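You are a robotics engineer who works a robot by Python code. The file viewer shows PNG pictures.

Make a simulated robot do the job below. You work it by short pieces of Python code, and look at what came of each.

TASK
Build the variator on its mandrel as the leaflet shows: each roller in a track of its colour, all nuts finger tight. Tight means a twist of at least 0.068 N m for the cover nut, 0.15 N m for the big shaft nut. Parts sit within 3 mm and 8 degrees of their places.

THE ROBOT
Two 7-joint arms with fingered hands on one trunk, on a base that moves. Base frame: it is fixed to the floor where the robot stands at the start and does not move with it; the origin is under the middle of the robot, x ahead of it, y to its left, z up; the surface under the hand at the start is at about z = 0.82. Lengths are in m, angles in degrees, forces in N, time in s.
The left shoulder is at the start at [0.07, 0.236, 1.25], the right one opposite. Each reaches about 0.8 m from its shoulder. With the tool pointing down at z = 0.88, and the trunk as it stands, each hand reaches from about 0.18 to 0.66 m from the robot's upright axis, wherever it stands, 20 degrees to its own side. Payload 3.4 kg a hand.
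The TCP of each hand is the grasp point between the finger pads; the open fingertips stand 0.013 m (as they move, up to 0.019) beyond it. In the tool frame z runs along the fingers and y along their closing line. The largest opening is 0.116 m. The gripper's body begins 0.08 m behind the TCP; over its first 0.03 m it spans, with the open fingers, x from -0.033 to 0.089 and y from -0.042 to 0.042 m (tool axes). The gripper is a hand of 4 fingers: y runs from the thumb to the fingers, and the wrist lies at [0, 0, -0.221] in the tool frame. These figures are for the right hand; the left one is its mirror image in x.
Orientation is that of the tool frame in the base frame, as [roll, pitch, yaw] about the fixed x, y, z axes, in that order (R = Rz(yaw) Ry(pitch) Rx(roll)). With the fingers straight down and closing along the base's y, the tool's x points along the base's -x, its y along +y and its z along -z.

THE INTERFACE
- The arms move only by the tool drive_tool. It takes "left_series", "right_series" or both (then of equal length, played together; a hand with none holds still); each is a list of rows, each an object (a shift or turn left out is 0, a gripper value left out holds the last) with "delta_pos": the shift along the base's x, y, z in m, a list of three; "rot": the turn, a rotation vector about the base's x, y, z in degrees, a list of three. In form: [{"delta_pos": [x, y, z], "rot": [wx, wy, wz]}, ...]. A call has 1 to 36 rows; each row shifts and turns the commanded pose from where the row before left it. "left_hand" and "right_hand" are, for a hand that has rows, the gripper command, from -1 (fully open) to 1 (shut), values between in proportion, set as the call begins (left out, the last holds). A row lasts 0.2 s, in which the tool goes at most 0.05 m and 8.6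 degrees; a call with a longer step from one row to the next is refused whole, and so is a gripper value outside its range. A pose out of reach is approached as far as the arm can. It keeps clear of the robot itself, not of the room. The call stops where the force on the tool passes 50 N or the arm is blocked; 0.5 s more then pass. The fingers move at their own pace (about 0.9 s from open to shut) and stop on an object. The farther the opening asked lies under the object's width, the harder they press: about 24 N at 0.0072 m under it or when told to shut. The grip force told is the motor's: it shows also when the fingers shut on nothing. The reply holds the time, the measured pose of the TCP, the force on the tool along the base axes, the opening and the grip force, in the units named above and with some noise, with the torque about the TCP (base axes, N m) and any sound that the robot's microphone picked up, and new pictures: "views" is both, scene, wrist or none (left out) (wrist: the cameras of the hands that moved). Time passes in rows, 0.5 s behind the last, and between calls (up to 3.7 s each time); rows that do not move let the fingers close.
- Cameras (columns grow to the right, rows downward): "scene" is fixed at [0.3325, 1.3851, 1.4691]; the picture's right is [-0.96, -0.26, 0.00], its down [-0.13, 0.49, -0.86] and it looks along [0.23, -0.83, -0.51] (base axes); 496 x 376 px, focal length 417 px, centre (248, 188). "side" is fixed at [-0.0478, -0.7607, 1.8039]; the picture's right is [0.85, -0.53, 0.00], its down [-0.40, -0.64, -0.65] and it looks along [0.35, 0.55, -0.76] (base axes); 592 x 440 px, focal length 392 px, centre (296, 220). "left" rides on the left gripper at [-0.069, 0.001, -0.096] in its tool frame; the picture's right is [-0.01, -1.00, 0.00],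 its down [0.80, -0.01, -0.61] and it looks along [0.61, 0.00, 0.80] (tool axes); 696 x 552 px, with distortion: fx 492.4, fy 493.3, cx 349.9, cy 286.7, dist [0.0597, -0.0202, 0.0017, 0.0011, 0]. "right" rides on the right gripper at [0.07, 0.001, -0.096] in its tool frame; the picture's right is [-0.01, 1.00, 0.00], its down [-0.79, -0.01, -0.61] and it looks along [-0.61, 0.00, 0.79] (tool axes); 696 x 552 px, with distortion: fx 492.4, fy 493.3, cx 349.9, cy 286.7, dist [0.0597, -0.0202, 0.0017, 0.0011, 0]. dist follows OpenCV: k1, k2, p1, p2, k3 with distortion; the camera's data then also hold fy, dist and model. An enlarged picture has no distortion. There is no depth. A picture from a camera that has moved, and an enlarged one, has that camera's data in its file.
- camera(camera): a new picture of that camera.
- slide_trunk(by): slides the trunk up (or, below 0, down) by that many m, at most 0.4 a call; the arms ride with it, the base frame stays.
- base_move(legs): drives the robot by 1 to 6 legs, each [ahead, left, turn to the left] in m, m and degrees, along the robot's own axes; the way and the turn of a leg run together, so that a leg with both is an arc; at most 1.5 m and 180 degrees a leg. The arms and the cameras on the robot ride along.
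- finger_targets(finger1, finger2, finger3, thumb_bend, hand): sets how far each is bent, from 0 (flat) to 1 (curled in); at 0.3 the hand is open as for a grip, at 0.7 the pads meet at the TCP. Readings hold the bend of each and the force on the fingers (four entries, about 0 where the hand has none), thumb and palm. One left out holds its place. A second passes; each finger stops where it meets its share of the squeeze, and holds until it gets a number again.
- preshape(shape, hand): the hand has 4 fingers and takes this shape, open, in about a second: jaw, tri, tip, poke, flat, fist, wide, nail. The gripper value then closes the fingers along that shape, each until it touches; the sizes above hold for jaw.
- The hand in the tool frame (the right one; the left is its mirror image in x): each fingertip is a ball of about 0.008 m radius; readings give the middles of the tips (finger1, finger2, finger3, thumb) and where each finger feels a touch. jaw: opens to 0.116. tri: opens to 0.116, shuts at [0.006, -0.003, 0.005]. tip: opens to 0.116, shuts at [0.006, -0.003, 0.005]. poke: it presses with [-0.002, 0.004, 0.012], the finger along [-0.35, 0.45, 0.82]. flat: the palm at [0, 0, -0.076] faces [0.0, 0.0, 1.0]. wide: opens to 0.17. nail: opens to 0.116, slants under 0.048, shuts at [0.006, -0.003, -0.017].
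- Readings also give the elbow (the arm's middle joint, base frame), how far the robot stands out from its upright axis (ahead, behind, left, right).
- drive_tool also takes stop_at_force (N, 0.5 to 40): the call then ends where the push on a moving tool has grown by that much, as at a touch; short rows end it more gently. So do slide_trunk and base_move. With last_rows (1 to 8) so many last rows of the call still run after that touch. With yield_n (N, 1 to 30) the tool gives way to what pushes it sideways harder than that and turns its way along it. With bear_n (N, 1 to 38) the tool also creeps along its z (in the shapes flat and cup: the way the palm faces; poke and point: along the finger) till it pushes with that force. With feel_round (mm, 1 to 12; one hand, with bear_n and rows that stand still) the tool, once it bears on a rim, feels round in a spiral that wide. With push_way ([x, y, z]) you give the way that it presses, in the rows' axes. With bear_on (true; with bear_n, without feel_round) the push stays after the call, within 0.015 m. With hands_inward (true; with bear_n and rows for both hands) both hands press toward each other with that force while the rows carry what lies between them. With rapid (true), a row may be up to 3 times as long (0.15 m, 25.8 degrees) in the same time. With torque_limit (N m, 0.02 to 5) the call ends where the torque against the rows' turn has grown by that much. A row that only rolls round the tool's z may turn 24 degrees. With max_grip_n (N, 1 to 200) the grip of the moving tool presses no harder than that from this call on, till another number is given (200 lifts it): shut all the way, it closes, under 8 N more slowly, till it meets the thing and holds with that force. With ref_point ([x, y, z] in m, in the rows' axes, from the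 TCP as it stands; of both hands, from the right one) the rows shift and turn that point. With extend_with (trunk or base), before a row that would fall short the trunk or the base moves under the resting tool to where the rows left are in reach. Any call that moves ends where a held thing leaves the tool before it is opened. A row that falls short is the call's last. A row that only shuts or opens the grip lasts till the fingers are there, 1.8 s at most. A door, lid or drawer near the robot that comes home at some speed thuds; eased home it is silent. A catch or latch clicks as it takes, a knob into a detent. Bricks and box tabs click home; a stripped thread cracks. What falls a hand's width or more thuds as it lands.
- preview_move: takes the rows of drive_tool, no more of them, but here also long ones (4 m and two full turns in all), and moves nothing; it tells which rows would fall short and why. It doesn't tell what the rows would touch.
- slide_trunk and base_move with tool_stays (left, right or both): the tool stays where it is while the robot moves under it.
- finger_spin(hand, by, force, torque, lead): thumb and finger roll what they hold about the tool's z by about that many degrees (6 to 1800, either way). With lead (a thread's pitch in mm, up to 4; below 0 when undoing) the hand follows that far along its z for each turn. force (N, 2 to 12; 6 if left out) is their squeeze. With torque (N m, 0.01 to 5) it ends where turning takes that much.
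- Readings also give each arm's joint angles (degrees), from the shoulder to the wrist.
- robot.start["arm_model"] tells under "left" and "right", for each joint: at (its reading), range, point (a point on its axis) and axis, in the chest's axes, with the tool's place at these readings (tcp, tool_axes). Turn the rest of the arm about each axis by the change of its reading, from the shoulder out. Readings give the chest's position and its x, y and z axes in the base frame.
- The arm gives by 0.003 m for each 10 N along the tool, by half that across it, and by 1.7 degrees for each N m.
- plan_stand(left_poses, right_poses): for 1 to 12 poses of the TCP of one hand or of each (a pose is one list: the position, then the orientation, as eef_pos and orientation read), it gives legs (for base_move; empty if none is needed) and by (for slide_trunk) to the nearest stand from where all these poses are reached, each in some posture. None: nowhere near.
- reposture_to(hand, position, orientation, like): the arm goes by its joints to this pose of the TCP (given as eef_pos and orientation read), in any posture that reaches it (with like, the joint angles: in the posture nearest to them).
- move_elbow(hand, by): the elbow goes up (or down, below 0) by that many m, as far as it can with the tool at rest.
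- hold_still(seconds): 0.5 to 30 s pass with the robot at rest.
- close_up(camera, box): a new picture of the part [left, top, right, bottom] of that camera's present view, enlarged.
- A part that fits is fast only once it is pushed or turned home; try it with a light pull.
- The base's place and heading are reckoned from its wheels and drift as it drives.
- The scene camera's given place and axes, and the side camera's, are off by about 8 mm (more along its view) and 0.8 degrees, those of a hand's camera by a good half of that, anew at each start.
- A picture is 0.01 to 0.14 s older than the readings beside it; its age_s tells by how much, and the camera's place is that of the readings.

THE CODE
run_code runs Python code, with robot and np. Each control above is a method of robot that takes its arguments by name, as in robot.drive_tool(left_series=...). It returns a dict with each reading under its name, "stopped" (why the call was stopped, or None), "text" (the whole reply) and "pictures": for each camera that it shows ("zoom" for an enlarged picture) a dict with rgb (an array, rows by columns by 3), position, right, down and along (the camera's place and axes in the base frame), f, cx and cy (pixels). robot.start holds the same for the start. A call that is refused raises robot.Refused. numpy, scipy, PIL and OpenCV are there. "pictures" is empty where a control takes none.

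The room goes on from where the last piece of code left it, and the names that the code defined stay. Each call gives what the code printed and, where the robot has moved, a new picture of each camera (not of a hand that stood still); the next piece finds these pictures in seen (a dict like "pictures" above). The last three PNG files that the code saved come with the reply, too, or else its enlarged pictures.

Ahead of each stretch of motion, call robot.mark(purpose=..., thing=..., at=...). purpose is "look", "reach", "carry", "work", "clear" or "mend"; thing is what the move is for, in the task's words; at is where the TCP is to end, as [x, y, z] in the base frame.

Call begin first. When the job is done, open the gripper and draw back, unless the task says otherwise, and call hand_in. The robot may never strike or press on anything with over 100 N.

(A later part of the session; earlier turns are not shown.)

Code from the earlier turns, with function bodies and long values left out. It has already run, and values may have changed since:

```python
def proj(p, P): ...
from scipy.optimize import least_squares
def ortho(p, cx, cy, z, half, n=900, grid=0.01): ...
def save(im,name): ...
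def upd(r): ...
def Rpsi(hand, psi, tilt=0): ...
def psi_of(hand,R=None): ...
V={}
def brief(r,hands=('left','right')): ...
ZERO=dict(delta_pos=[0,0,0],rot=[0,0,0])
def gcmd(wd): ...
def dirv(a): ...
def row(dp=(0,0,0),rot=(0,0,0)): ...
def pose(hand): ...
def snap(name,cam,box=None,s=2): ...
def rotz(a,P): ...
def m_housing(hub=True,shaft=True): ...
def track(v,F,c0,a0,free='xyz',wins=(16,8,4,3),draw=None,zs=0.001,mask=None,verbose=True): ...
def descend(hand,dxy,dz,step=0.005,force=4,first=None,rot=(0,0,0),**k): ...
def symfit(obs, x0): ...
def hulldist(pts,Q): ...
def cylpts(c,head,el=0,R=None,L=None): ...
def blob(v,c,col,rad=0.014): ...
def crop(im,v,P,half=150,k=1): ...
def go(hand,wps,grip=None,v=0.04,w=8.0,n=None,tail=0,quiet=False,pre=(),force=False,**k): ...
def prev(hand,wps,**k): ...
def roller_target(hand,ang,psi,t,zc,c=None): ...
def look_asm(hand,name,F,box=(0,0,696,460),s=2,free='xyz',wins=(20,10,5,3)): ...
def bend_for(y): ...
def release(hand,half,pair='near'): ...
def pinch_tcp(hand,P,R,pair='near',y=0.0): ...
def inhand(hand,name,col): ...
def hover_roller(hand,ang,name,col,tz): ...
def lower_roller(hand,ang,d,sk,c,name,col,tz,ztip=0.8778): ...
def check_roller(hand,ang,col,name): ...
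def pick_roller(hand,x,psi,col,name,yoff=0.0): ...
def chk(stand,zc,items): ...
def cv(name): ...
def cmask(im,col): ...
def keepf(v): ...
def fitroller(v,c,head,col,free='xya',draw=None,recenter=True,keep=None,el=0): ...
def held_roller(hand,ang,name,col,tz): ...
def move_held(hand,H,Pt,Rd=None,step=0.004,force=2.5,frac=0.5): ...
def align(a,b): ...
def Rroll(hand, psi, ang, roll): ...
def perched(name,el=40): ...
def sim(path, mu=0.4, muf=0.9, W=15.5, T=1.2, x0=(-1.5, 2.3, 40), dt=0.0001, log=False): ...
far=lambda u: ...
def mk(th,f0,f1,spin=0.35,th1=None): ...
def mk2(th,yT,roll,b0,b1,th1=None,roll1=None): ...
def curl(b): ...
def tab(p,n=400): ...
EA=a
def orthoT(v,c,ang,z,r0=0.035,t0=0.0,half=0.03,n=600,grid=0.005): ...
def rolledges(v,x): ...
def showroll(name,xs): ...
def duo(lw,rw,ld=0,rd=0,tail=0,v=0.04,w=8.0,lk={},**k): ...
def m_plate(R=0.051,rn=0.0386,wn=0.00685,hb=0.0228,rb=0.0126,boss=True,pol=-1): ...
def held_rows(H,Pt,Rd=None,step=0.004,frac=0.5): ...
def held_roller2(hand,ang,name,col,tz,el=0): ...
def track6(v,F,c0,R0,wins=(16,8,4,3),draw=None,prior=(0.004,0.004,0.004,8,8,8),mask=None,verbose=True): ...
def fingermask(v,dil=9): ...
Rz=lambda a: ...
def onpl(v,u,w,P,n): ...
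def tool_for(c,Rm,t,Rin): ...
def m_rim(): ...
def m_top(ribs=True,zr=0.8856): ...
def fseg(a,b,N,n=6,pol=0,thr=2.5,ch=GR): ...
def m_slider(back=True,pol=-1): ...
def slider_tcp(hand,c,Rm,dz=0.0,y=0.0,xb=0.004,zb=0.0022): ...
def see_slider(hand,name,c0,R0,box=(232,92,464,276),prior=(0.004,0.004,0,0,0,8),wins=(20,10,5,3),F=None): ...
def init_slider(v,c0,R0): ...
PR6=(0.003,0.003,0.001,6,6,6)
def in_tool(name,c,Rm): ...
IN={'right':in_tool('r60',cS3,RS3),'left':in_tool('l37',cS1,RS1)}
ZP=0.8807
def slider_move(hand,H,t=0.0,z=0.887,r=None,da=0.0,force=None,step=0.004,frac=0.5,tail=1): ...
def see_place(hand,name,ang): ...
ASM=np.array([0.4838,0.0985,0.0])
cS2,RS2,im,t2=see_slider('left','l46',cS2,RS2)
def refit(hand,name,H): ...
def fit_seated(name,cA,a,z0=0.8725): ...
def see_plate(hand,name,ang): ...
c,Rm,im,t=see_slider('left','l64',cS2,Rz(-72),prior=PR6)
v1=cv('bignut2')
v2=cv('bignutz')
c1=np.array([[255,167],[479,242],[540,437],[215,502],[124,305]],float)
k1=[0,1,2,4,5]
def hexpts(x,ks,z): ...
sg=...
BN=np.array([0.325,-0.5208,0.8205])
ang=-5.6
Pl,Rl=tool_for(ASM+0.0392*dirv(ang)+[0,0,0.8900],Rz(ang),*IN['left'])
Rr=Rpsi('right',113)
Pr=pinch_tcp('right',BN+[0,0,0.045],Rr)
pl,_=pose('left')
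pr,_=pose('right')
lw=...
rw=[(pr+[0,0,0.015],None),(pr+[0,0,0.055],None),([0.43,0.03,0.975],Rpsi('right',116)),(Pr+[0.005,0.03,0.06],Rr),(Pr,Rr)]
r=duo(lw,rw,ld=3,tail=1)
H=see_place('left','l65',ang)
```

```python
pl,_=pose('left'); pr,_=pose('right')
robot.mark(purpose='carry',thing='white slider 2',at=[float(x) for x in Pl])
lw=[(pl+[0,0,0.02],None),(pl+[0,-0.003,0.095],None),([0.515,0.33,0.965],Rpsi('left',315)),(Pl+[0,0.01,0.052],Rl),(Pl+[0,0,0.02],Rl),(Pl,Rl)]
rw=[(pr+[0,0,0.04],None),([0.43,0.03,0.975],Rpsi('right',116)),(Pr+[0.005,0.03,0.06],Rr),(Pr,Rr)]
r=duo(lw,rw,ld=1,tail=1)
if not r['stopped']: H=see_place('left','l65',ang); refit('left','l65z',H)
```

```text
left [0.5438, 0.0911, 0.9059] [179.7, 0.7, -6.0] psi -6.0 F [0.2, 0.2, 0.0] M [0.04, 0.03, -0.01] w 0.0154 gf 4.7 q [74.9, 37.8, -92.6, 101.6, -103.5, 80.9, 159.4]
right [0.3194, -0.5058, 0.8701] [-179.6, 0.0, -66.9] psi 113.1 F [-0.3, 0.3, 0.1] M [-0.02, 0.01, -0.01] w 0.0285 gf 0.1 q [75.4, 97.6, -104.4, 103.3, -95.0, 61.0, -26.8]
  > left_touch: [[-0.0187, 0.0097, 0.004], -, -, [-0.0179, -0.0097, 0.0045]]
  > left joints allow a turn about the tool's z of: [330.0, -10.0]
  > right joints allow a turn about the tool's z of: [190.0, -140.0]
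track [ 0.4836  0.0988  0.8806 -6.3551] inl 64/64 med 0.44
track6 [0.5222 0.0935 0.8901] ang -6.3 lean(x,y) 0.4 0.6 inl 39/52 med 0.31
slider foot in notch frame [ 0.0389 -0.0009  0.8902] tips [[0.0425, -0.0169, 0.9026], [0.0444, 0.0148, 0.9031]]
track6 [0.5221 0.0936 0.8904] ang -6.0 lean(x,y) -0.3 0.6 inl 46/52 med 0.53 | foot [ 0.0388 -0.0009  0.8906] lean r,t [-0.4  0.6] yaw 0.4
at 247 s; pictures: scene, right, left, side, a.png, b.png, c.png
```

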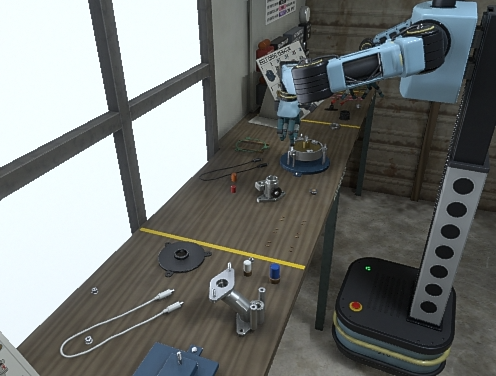

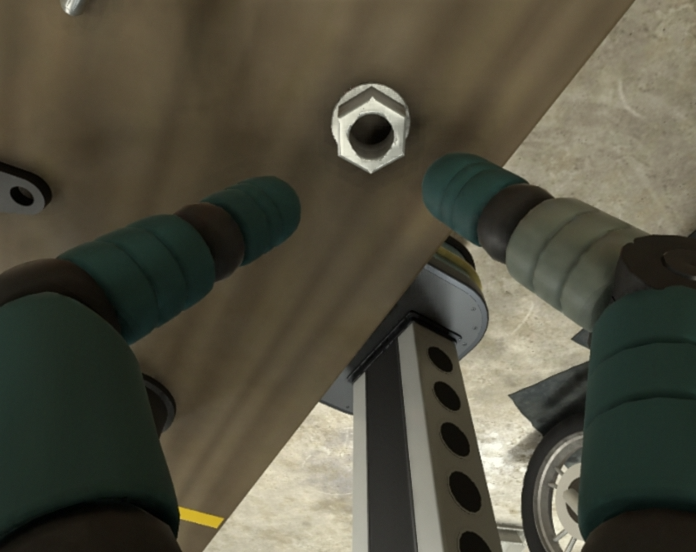

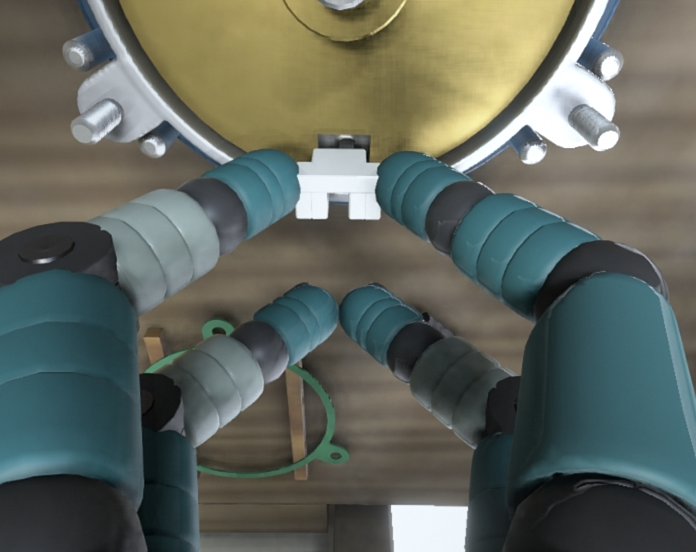

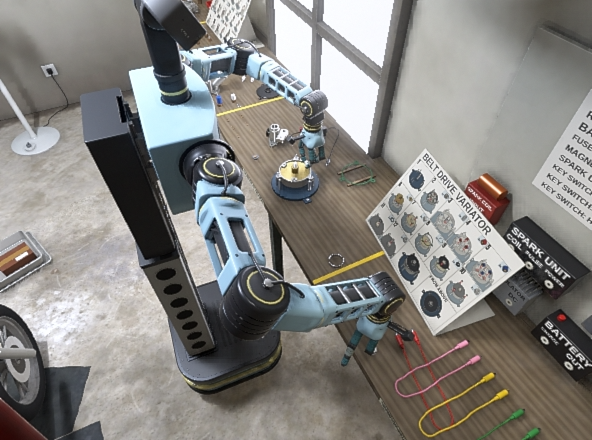

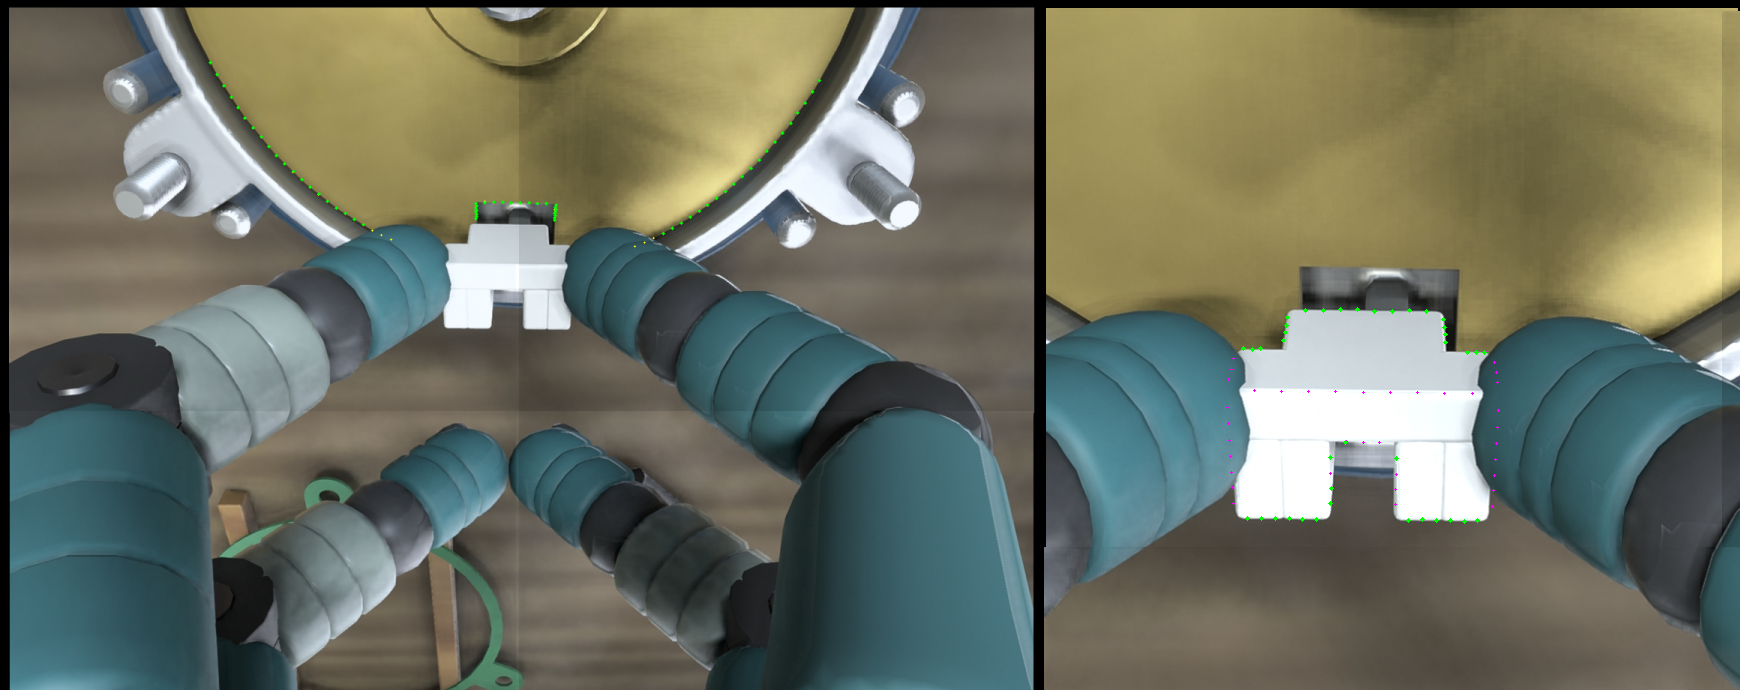

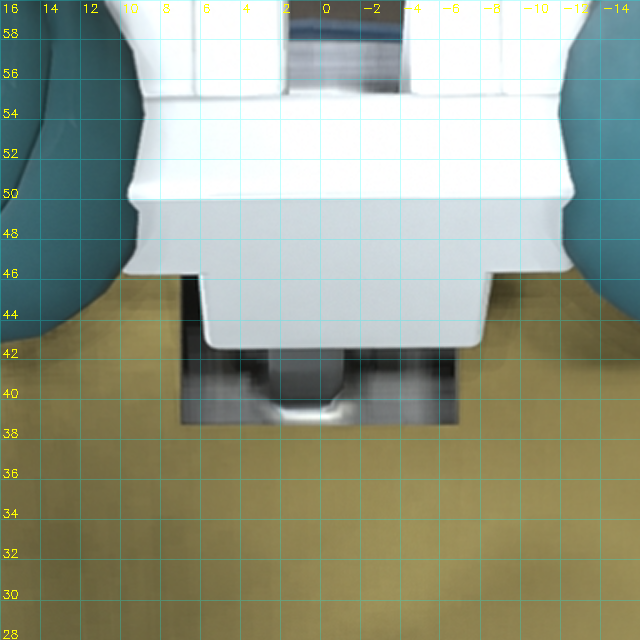

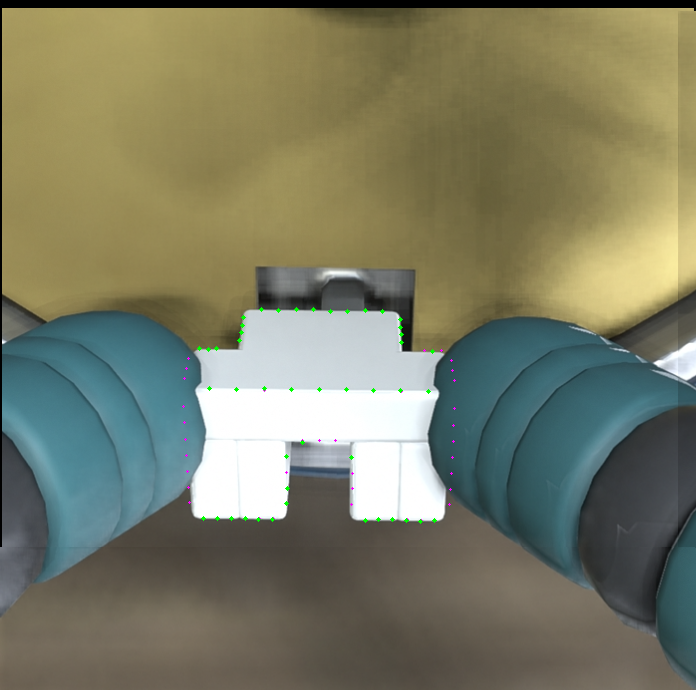

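```python
v=cv('l65'); iw=v['rgb'].copy(); ch,ah=track(v,m_top(),ASM,EA,free='xyza',wins=(16,8,4,3),draw=iw,mask=fingermask(v,15),zs=0.0005); save(iw,'a.png')
print('rib in notch frame',rotz(-H['a'],ch+0.047*dirv(ah-60)-H['c']))
snap('l65r','left',[290,110,406,202],s=6); v=cv('l65r'); save(np.hstack([orthoT(v,H['c'],H['a'],z,r0=0.044,half=0.008,n=560,grid=0.001) for z in (ZP,0.868)]),'b.png')
snap('l65g','left',[100,290,400,520],s=3)
```

```text
track [ 0.4832  0.0995 -0.     53.6233] inl 12/16 med 0.64
rib in notch frame [0.0465 0.0007 0.0001]
at 247 s; pictures: a.png, b.png
```

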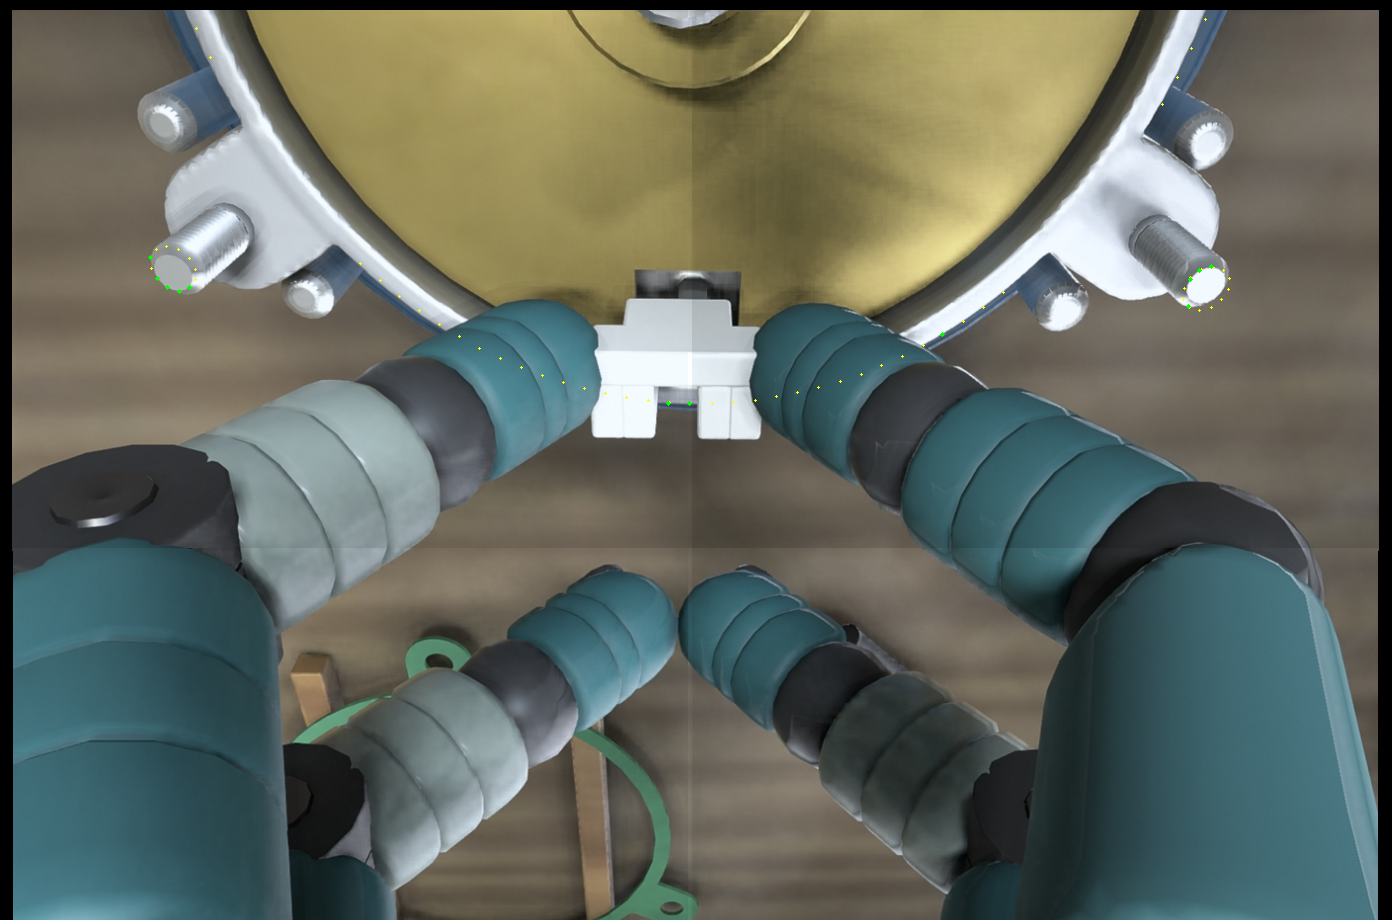

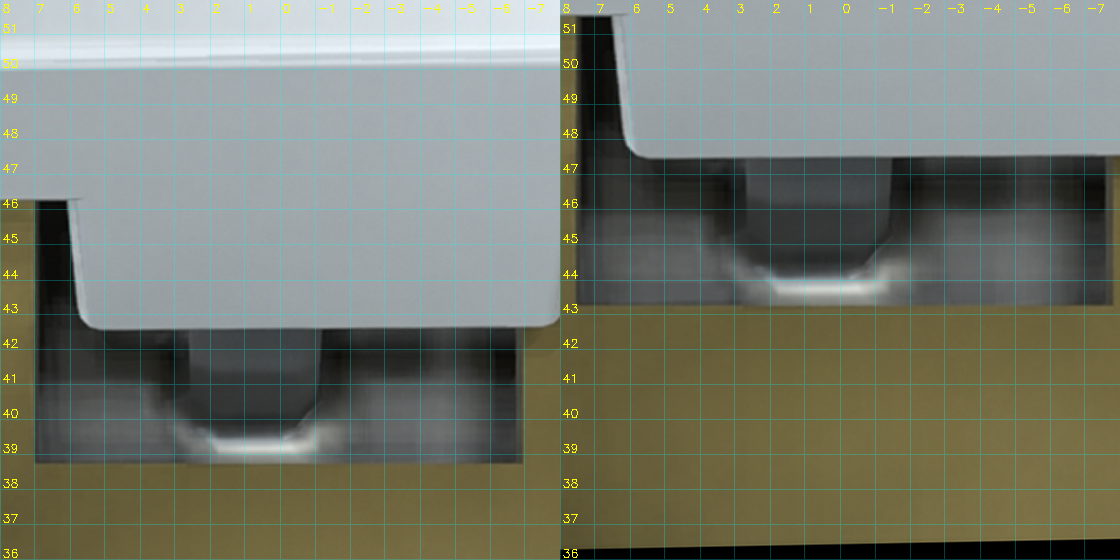

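```python
robot.mark(purpose='carry',thing='white slider 2',at=[0.5445,0.0925,0.895])
slider_move('left',H,t=0.0005,z=0.8863,r=0.0393,da=0.6,step=0.002,frac=0.4,tail=2)
H=see_place('left','l66',-6.3); refit('left','l66z',H)
```

```text
left [0.547, 0.0909, 0.9023] [-179.8, 1.0, -5.9] psi -5.9 F [-0.9, 0.4, -0.1] M [0.01, 0.0, 0.01] w 0.0154 gf 4.9 q [74.8, 37.2, -92.8, 100.7, -103.5, 81.1, 159.2]
  > left_touch: [[-0.0191, 0.0108, 0.0039], -, -, [-0.0191, -0.0098, 0.0039]]
  > left joints allow a turn about the tool's z of: [330.0, -10.0]
[4.3, 0.1, 0.0, 0.0, 4.2, 0.1] [[-0.0193, 0.0163, 0.0042], [0.0189, 0.0075, 0.0017], [0.0192, -0.0083, 0.0025], [-0.0172, -0.0154, 0.0036]]
track [ 0.4842  0.0984  0.8804 -6.3209] inl 58/64 med 0.33
track6 [0.5241 0.0937 0.8872] ang -6.0 lean(x,y) -0.2 0.0 inl 44/53 med 0.48
slider foot in notch frame [ 0.0402 -0.0003  0.8876] tips [[0.0439, -0.0164, 0.8993], [0.0459, 0.0153, 0.9]]
track6 [0.5241 0.0937 0.8873] ang -6.0 lean(x,y) -0.2 -0.0 inl 46/53 med 0.53 | foot [ 0.0401 -0.0003  0.8876] lean r,t [-0.2 -0. ] yaw 0.3
at 248 s; pictures: scene, left, side, a.png, b.png, c.png
```

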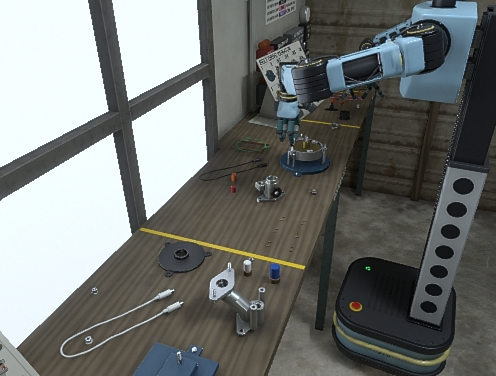

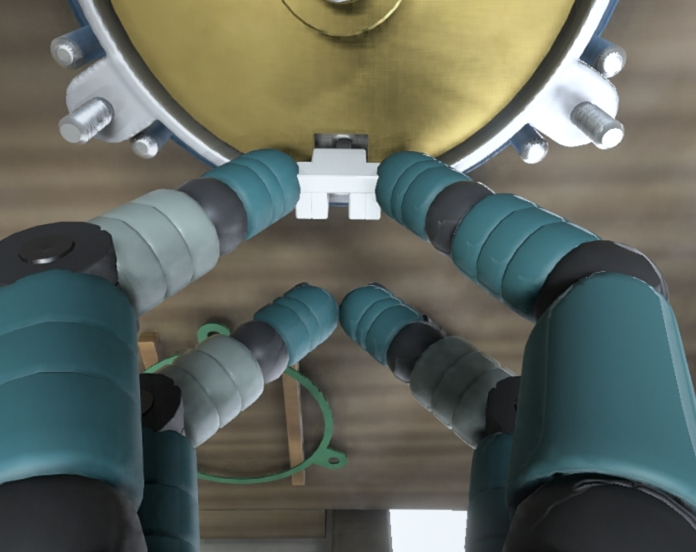

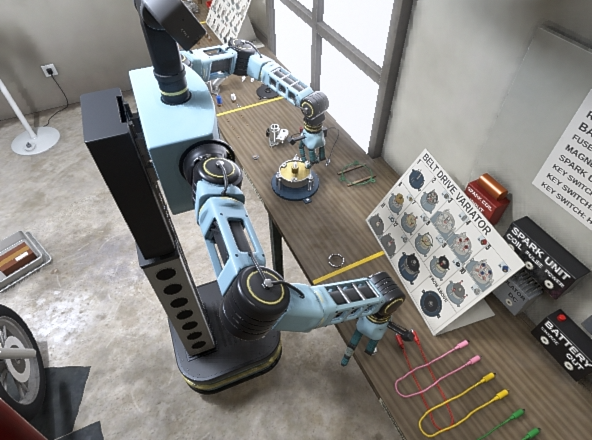

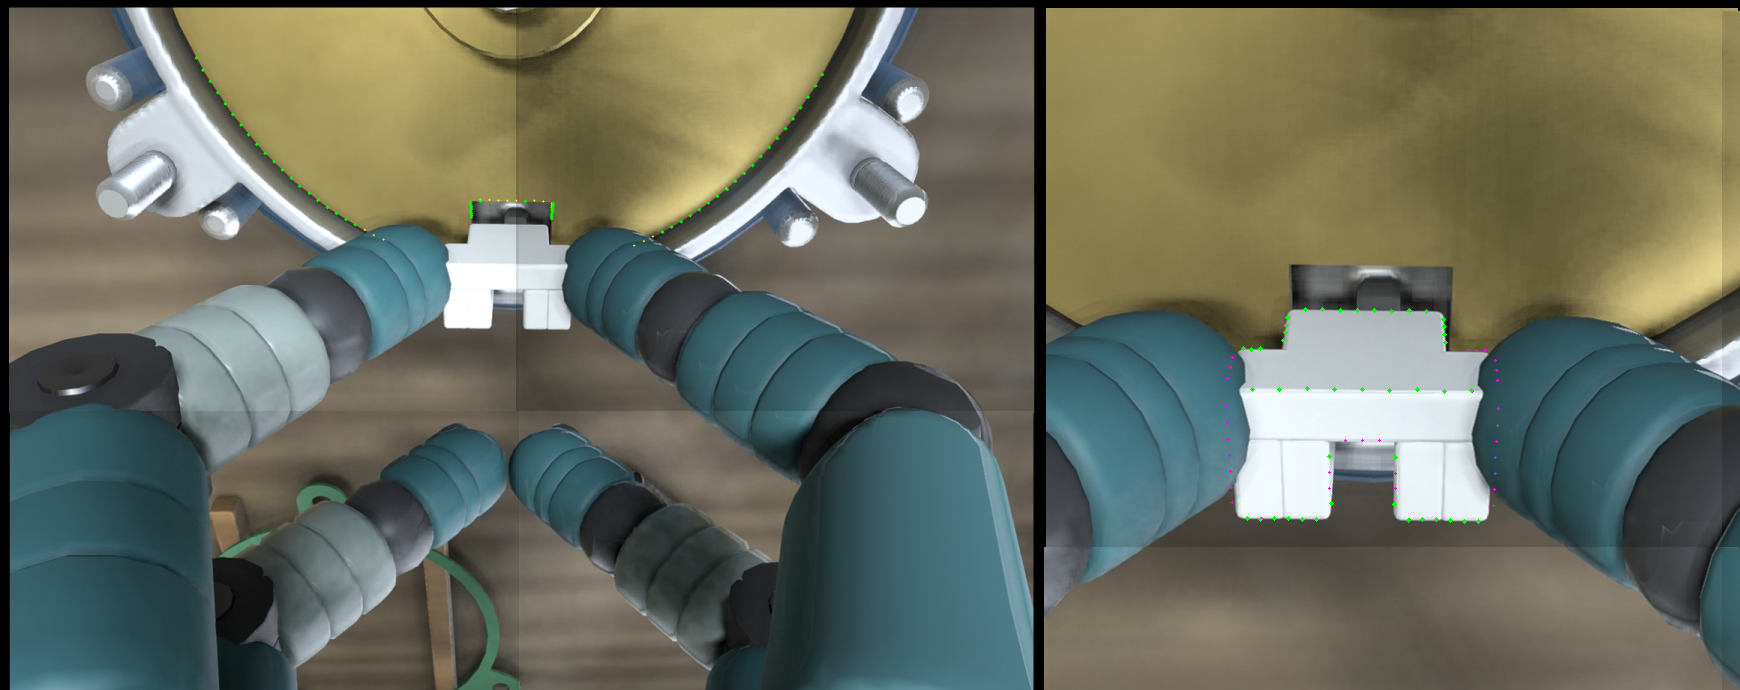

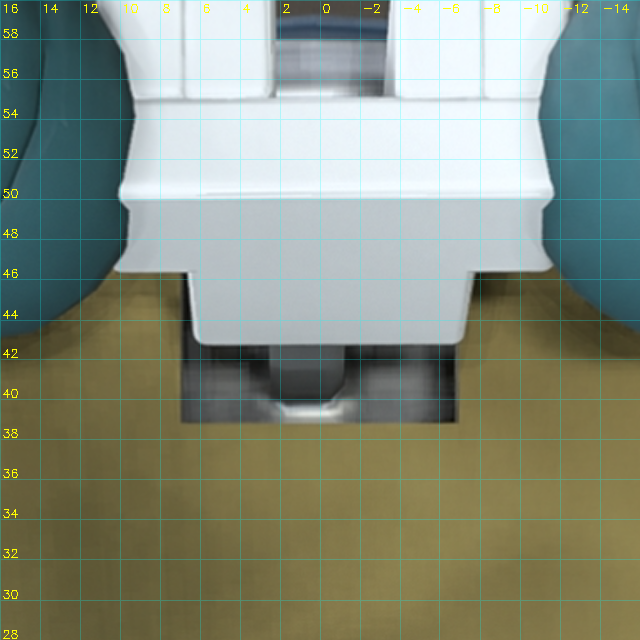

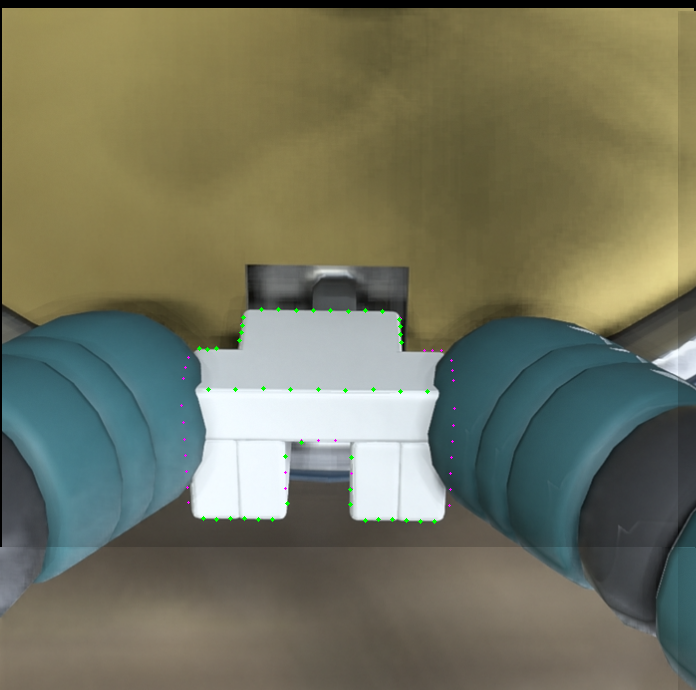

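```python
slider_move('left',H,t=0.0006,z=0.8858,r=0.0393,da=0.5,step=0.001,frac=0.4,tail=2)
H=see_place('left','l67',-6.3); refit('left','l67z',H)
```

```text
left [0.5456, 0.0921, 0.9009] [-179.7, 1.0, -5.6] psi -5.6 F [-0.2, -0.2, 0.1] M [-0.01, 0.0, 0.0] w 0.0154 gf 4.9 q [74.6, 37.4, -92.9, 101.0, -103.7, 81.0, 159.7]
  > left_touch: [[-0.0186, 0.0097, 0.0033], -, -, [-0.0181, -0.0093, 0.0047]]
  > left joints allow a turn about the tool's z of: [330.0, -10.0]
[4.6, 0.1, 0.0, 0.0, 4.3, 0.1] [[-0.0193, 0.0163, 0.0042], [0.0189, 0.0075, 0.0017], [0.0192, -0.0083, 0.0025], [-0.0172, -0.0154, 0.0036]]
track [ 0.4841  0.0982  0.8801 -6.1912] inl 55/62 med 0.34
track6 [0.5235 0.0945 0.8859] ang -6.2 lean(x,y) -2.7 1.7 inl 45/54 med 0.47
slider foot in notch frame [0.0395 0.0006 0.8864] tips [[0.0427, -0.0154, 0.898], [0.0444, 0.0163, 0.8987]]
track6 [0.5234 0.0945 0.886 ] ang -5.7 lean(x,y) -3.0 1.0 inl 50/54 med 0.57 | foot [0.0395 0.0006 0.8866] lean r,t [-3.1  0.6] yaw 0.5
at 249 s; pictures: scene, side, a.png, b.png, c.png
```

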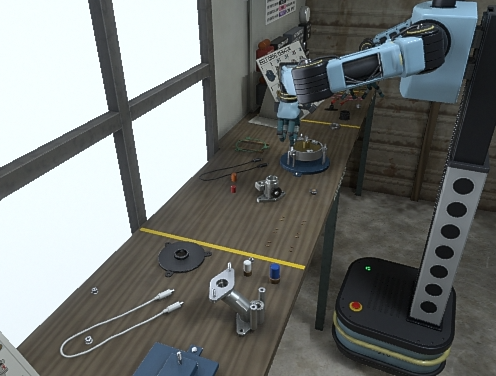

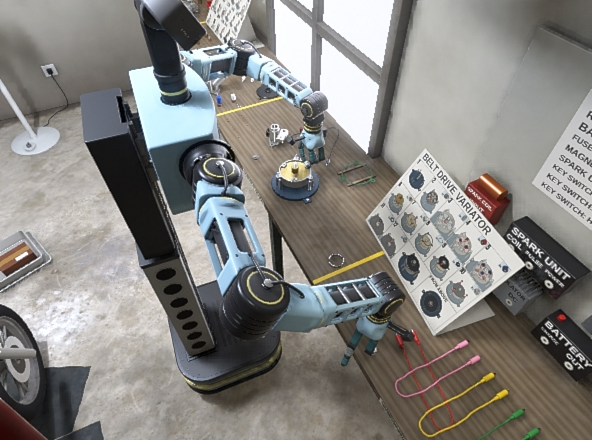

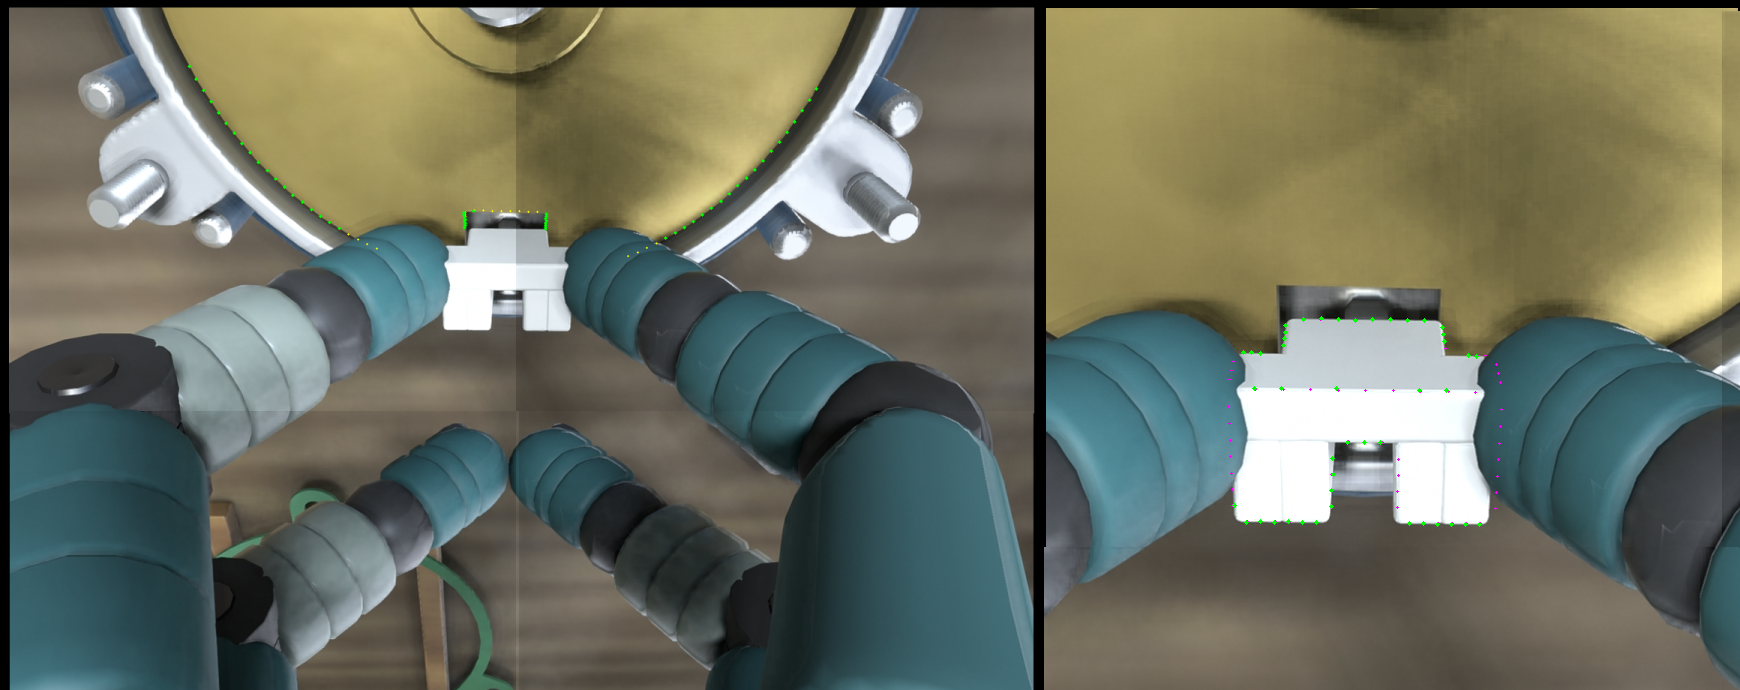

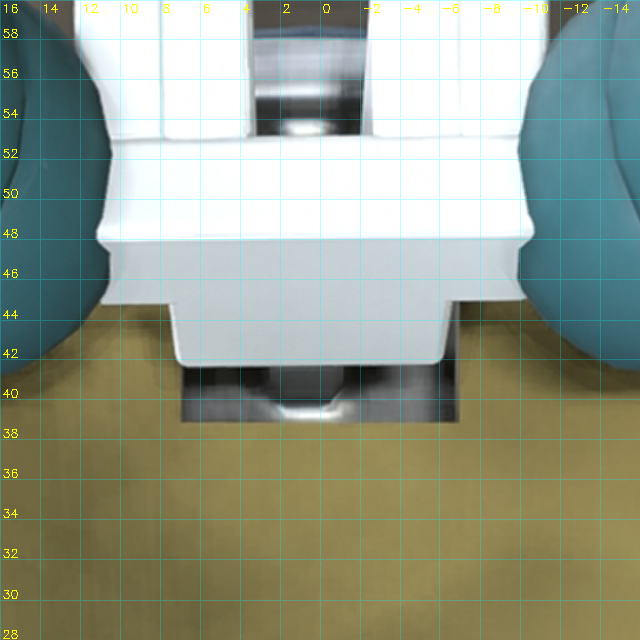

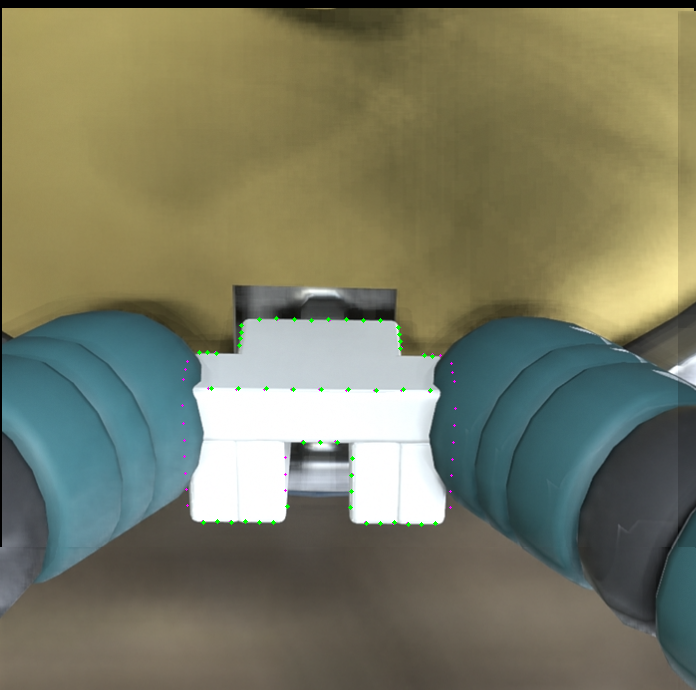

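```python
rr=[row(rotz(H['a'],[0.0001,0,-0.001])),row((0,0,-0.001)),row((0,0,-0.001)),ZERO,ZERO]
q=upd(robot.drive_tool(left_series=rr,stop_at_force=3)); brief(q,('left',)); print(q['left_finger forces'],q['left_fingertips'])
H=see_place('left','l68',-6.3); refit('left','l68z',H)
```

```text
STOPPED: stopped in row 5 (left hand): the force on the tool changed by as much as was asked; the commanded pose now lies on the row's line, as far along as the tool got
left [0.546, 0.0928, 0.9005] [-179.7, 1.1, -5.6] psi -5.6 F [-0.4, 0.8, 3.1] M [0.01, 0.04, 0.01] w 0.0155 gf 5.2 q [74.5, 37.2, -92.9, 100.6, -103.7, 81.0, 159.5]
  > left_touch: [[-0.0195, 0.0105, 0.0033], -, -, [-0.0176, -0.0104, 0.0041]]
  > left joints allow a turn about the tool's z of: [330.0, -10.0]
  > stopped in row 5 (left hand): the force on the tool changed by as much as was asked; the commanded pose now lies on the row's line, as far along as the tool got
[4.8, 0.1, 0.0, 0.0, 5.4, 0.0] [[-0.0193, 0.0163, 0.0042], [0.0189, 0.0075, 0.0017], [0.0192, -0.0083, 0.0025], [-0.0172, -0.0154, 0.0036]]
track [ 0.4845  0.099   0.8804 -6.3631] inl 61/61 med 0.28
track6 [0.5239 0.0949 0.8857] ang -6.1 lean(x,y) -2.6 0.9 inl 39/51 med 0.41
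slider foot in notch frame [0.0397 0.0003 0.886 ] tips [[0.0426, -0.0159, 0.897], [0.0443, 0.0158, 0.8978]]
track6 [0.5238 0.0949 0.8859] ang -6.0 lean(x,y) -2.8 0.7 inl 40/53 med 0.45 | foot [0.0396 0.0003 0.8862] lean r,t [-2.9  0.4] yaw 0.4
at 251 s; pictures: scene, side, a.png, b.png, c.png
```

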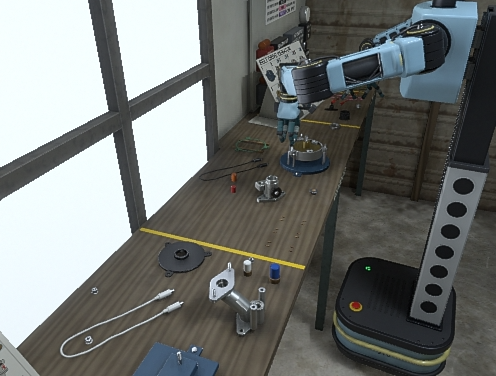

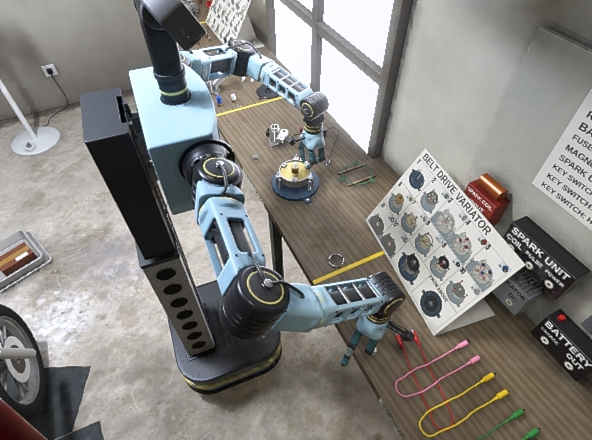

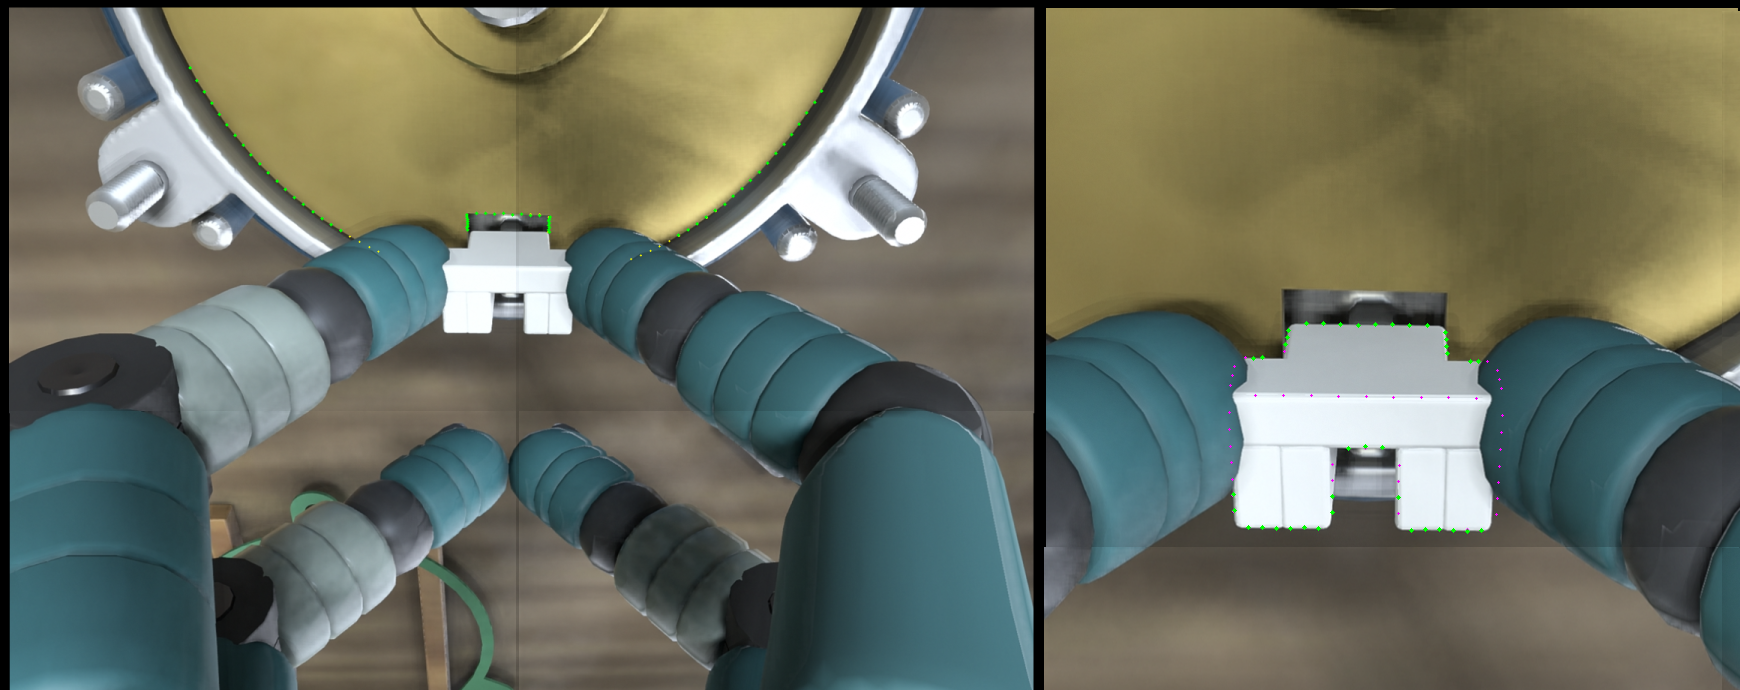

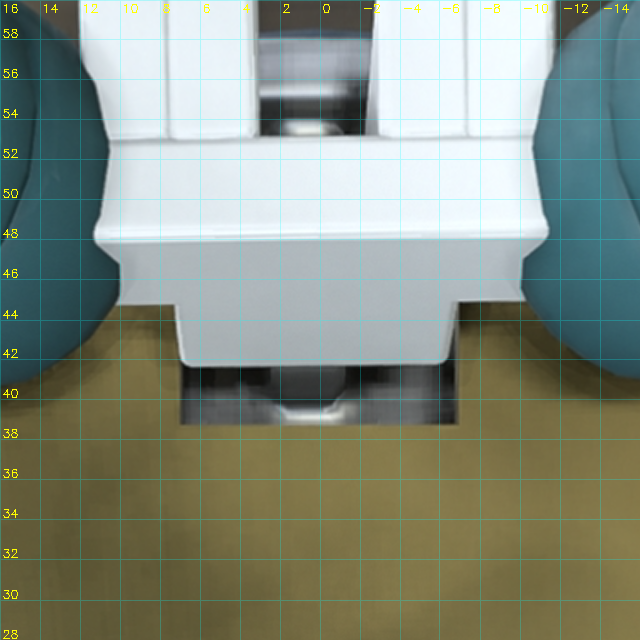

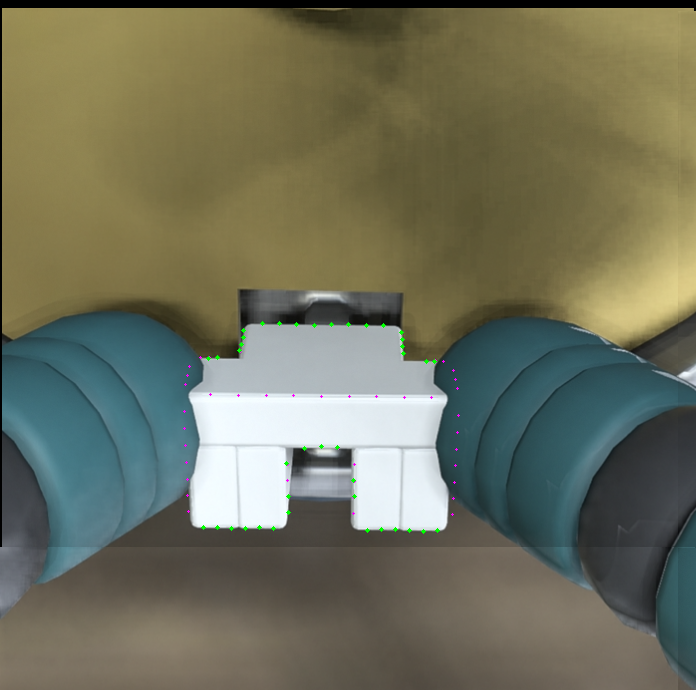

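```python
rr=[row((0,0,0.0007)),row(rotz(H['a'],[0.0,0.0006,0])),ZERO,ZERO]
q=upd(robot.drive_tool(left_series=rr)); brief(q,('left',)); print(q['left_finger forces'],q['left_fingertips'])
H=see_place('left','l69',-6.3); refit('left','l69z',H)
snap('l69r','left',[285,125,401,217],s=6); v=cv('l69r'); save(v['rgb'],'a.png')
```

```text
left [0.5443, 0.0937, 0.9007] [-179.7, 1.1, -5.5] psi -5.5 F [-0.3, -0.1, 2.1] M [0.0, 0.01, 0.0] w 0.0155 gf 4.8 q [74.5, 37.5, -92.8, 100.9, -103.7, 80.9, 159.5]
  > left_touch: [[-0.0191, 0.0099, 0.0044], -, -, [-0.0182, -0.0103, 0.0033]]
  > left joints allow a turn about the tool's z of: [330.0, -10.0]
[5.3, 0.0, 0.0, 0.0, 4.7, 0.0] [[-0.0193, 0.0163, 0.0042], [0.0189, 0.0075, 0.0017], [0.0192, -0.0083, 0.0025], [-0.0177, -0.0151, 0.0037]]
track [ 0.4834  0.0994  0.8803 -6.3228] inl 59/62 med 0.42
track6 [0.5228 0.096  0.8865] ang -5.8 lean(x,y) -3.5 1.2 inl 49/51 med 0.69
slider foot in notch frame [0.0395 0.001  0.8868] tips [[0.0427, -0.0149, 0.8974], [0.0439, 0.0166, 0.8981]]
track6 [0.5228 0.0961 0.8865] ang -5.8 lean(x,y) -3.5 1.3 inl 49/52 med 0.61 | foot [0.0395 0.001  0.8869] lean r,t [-3.6  0.9] yaw 0.5
at 251 s; pictures: scene, side, b.png, c.png, a.png
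```

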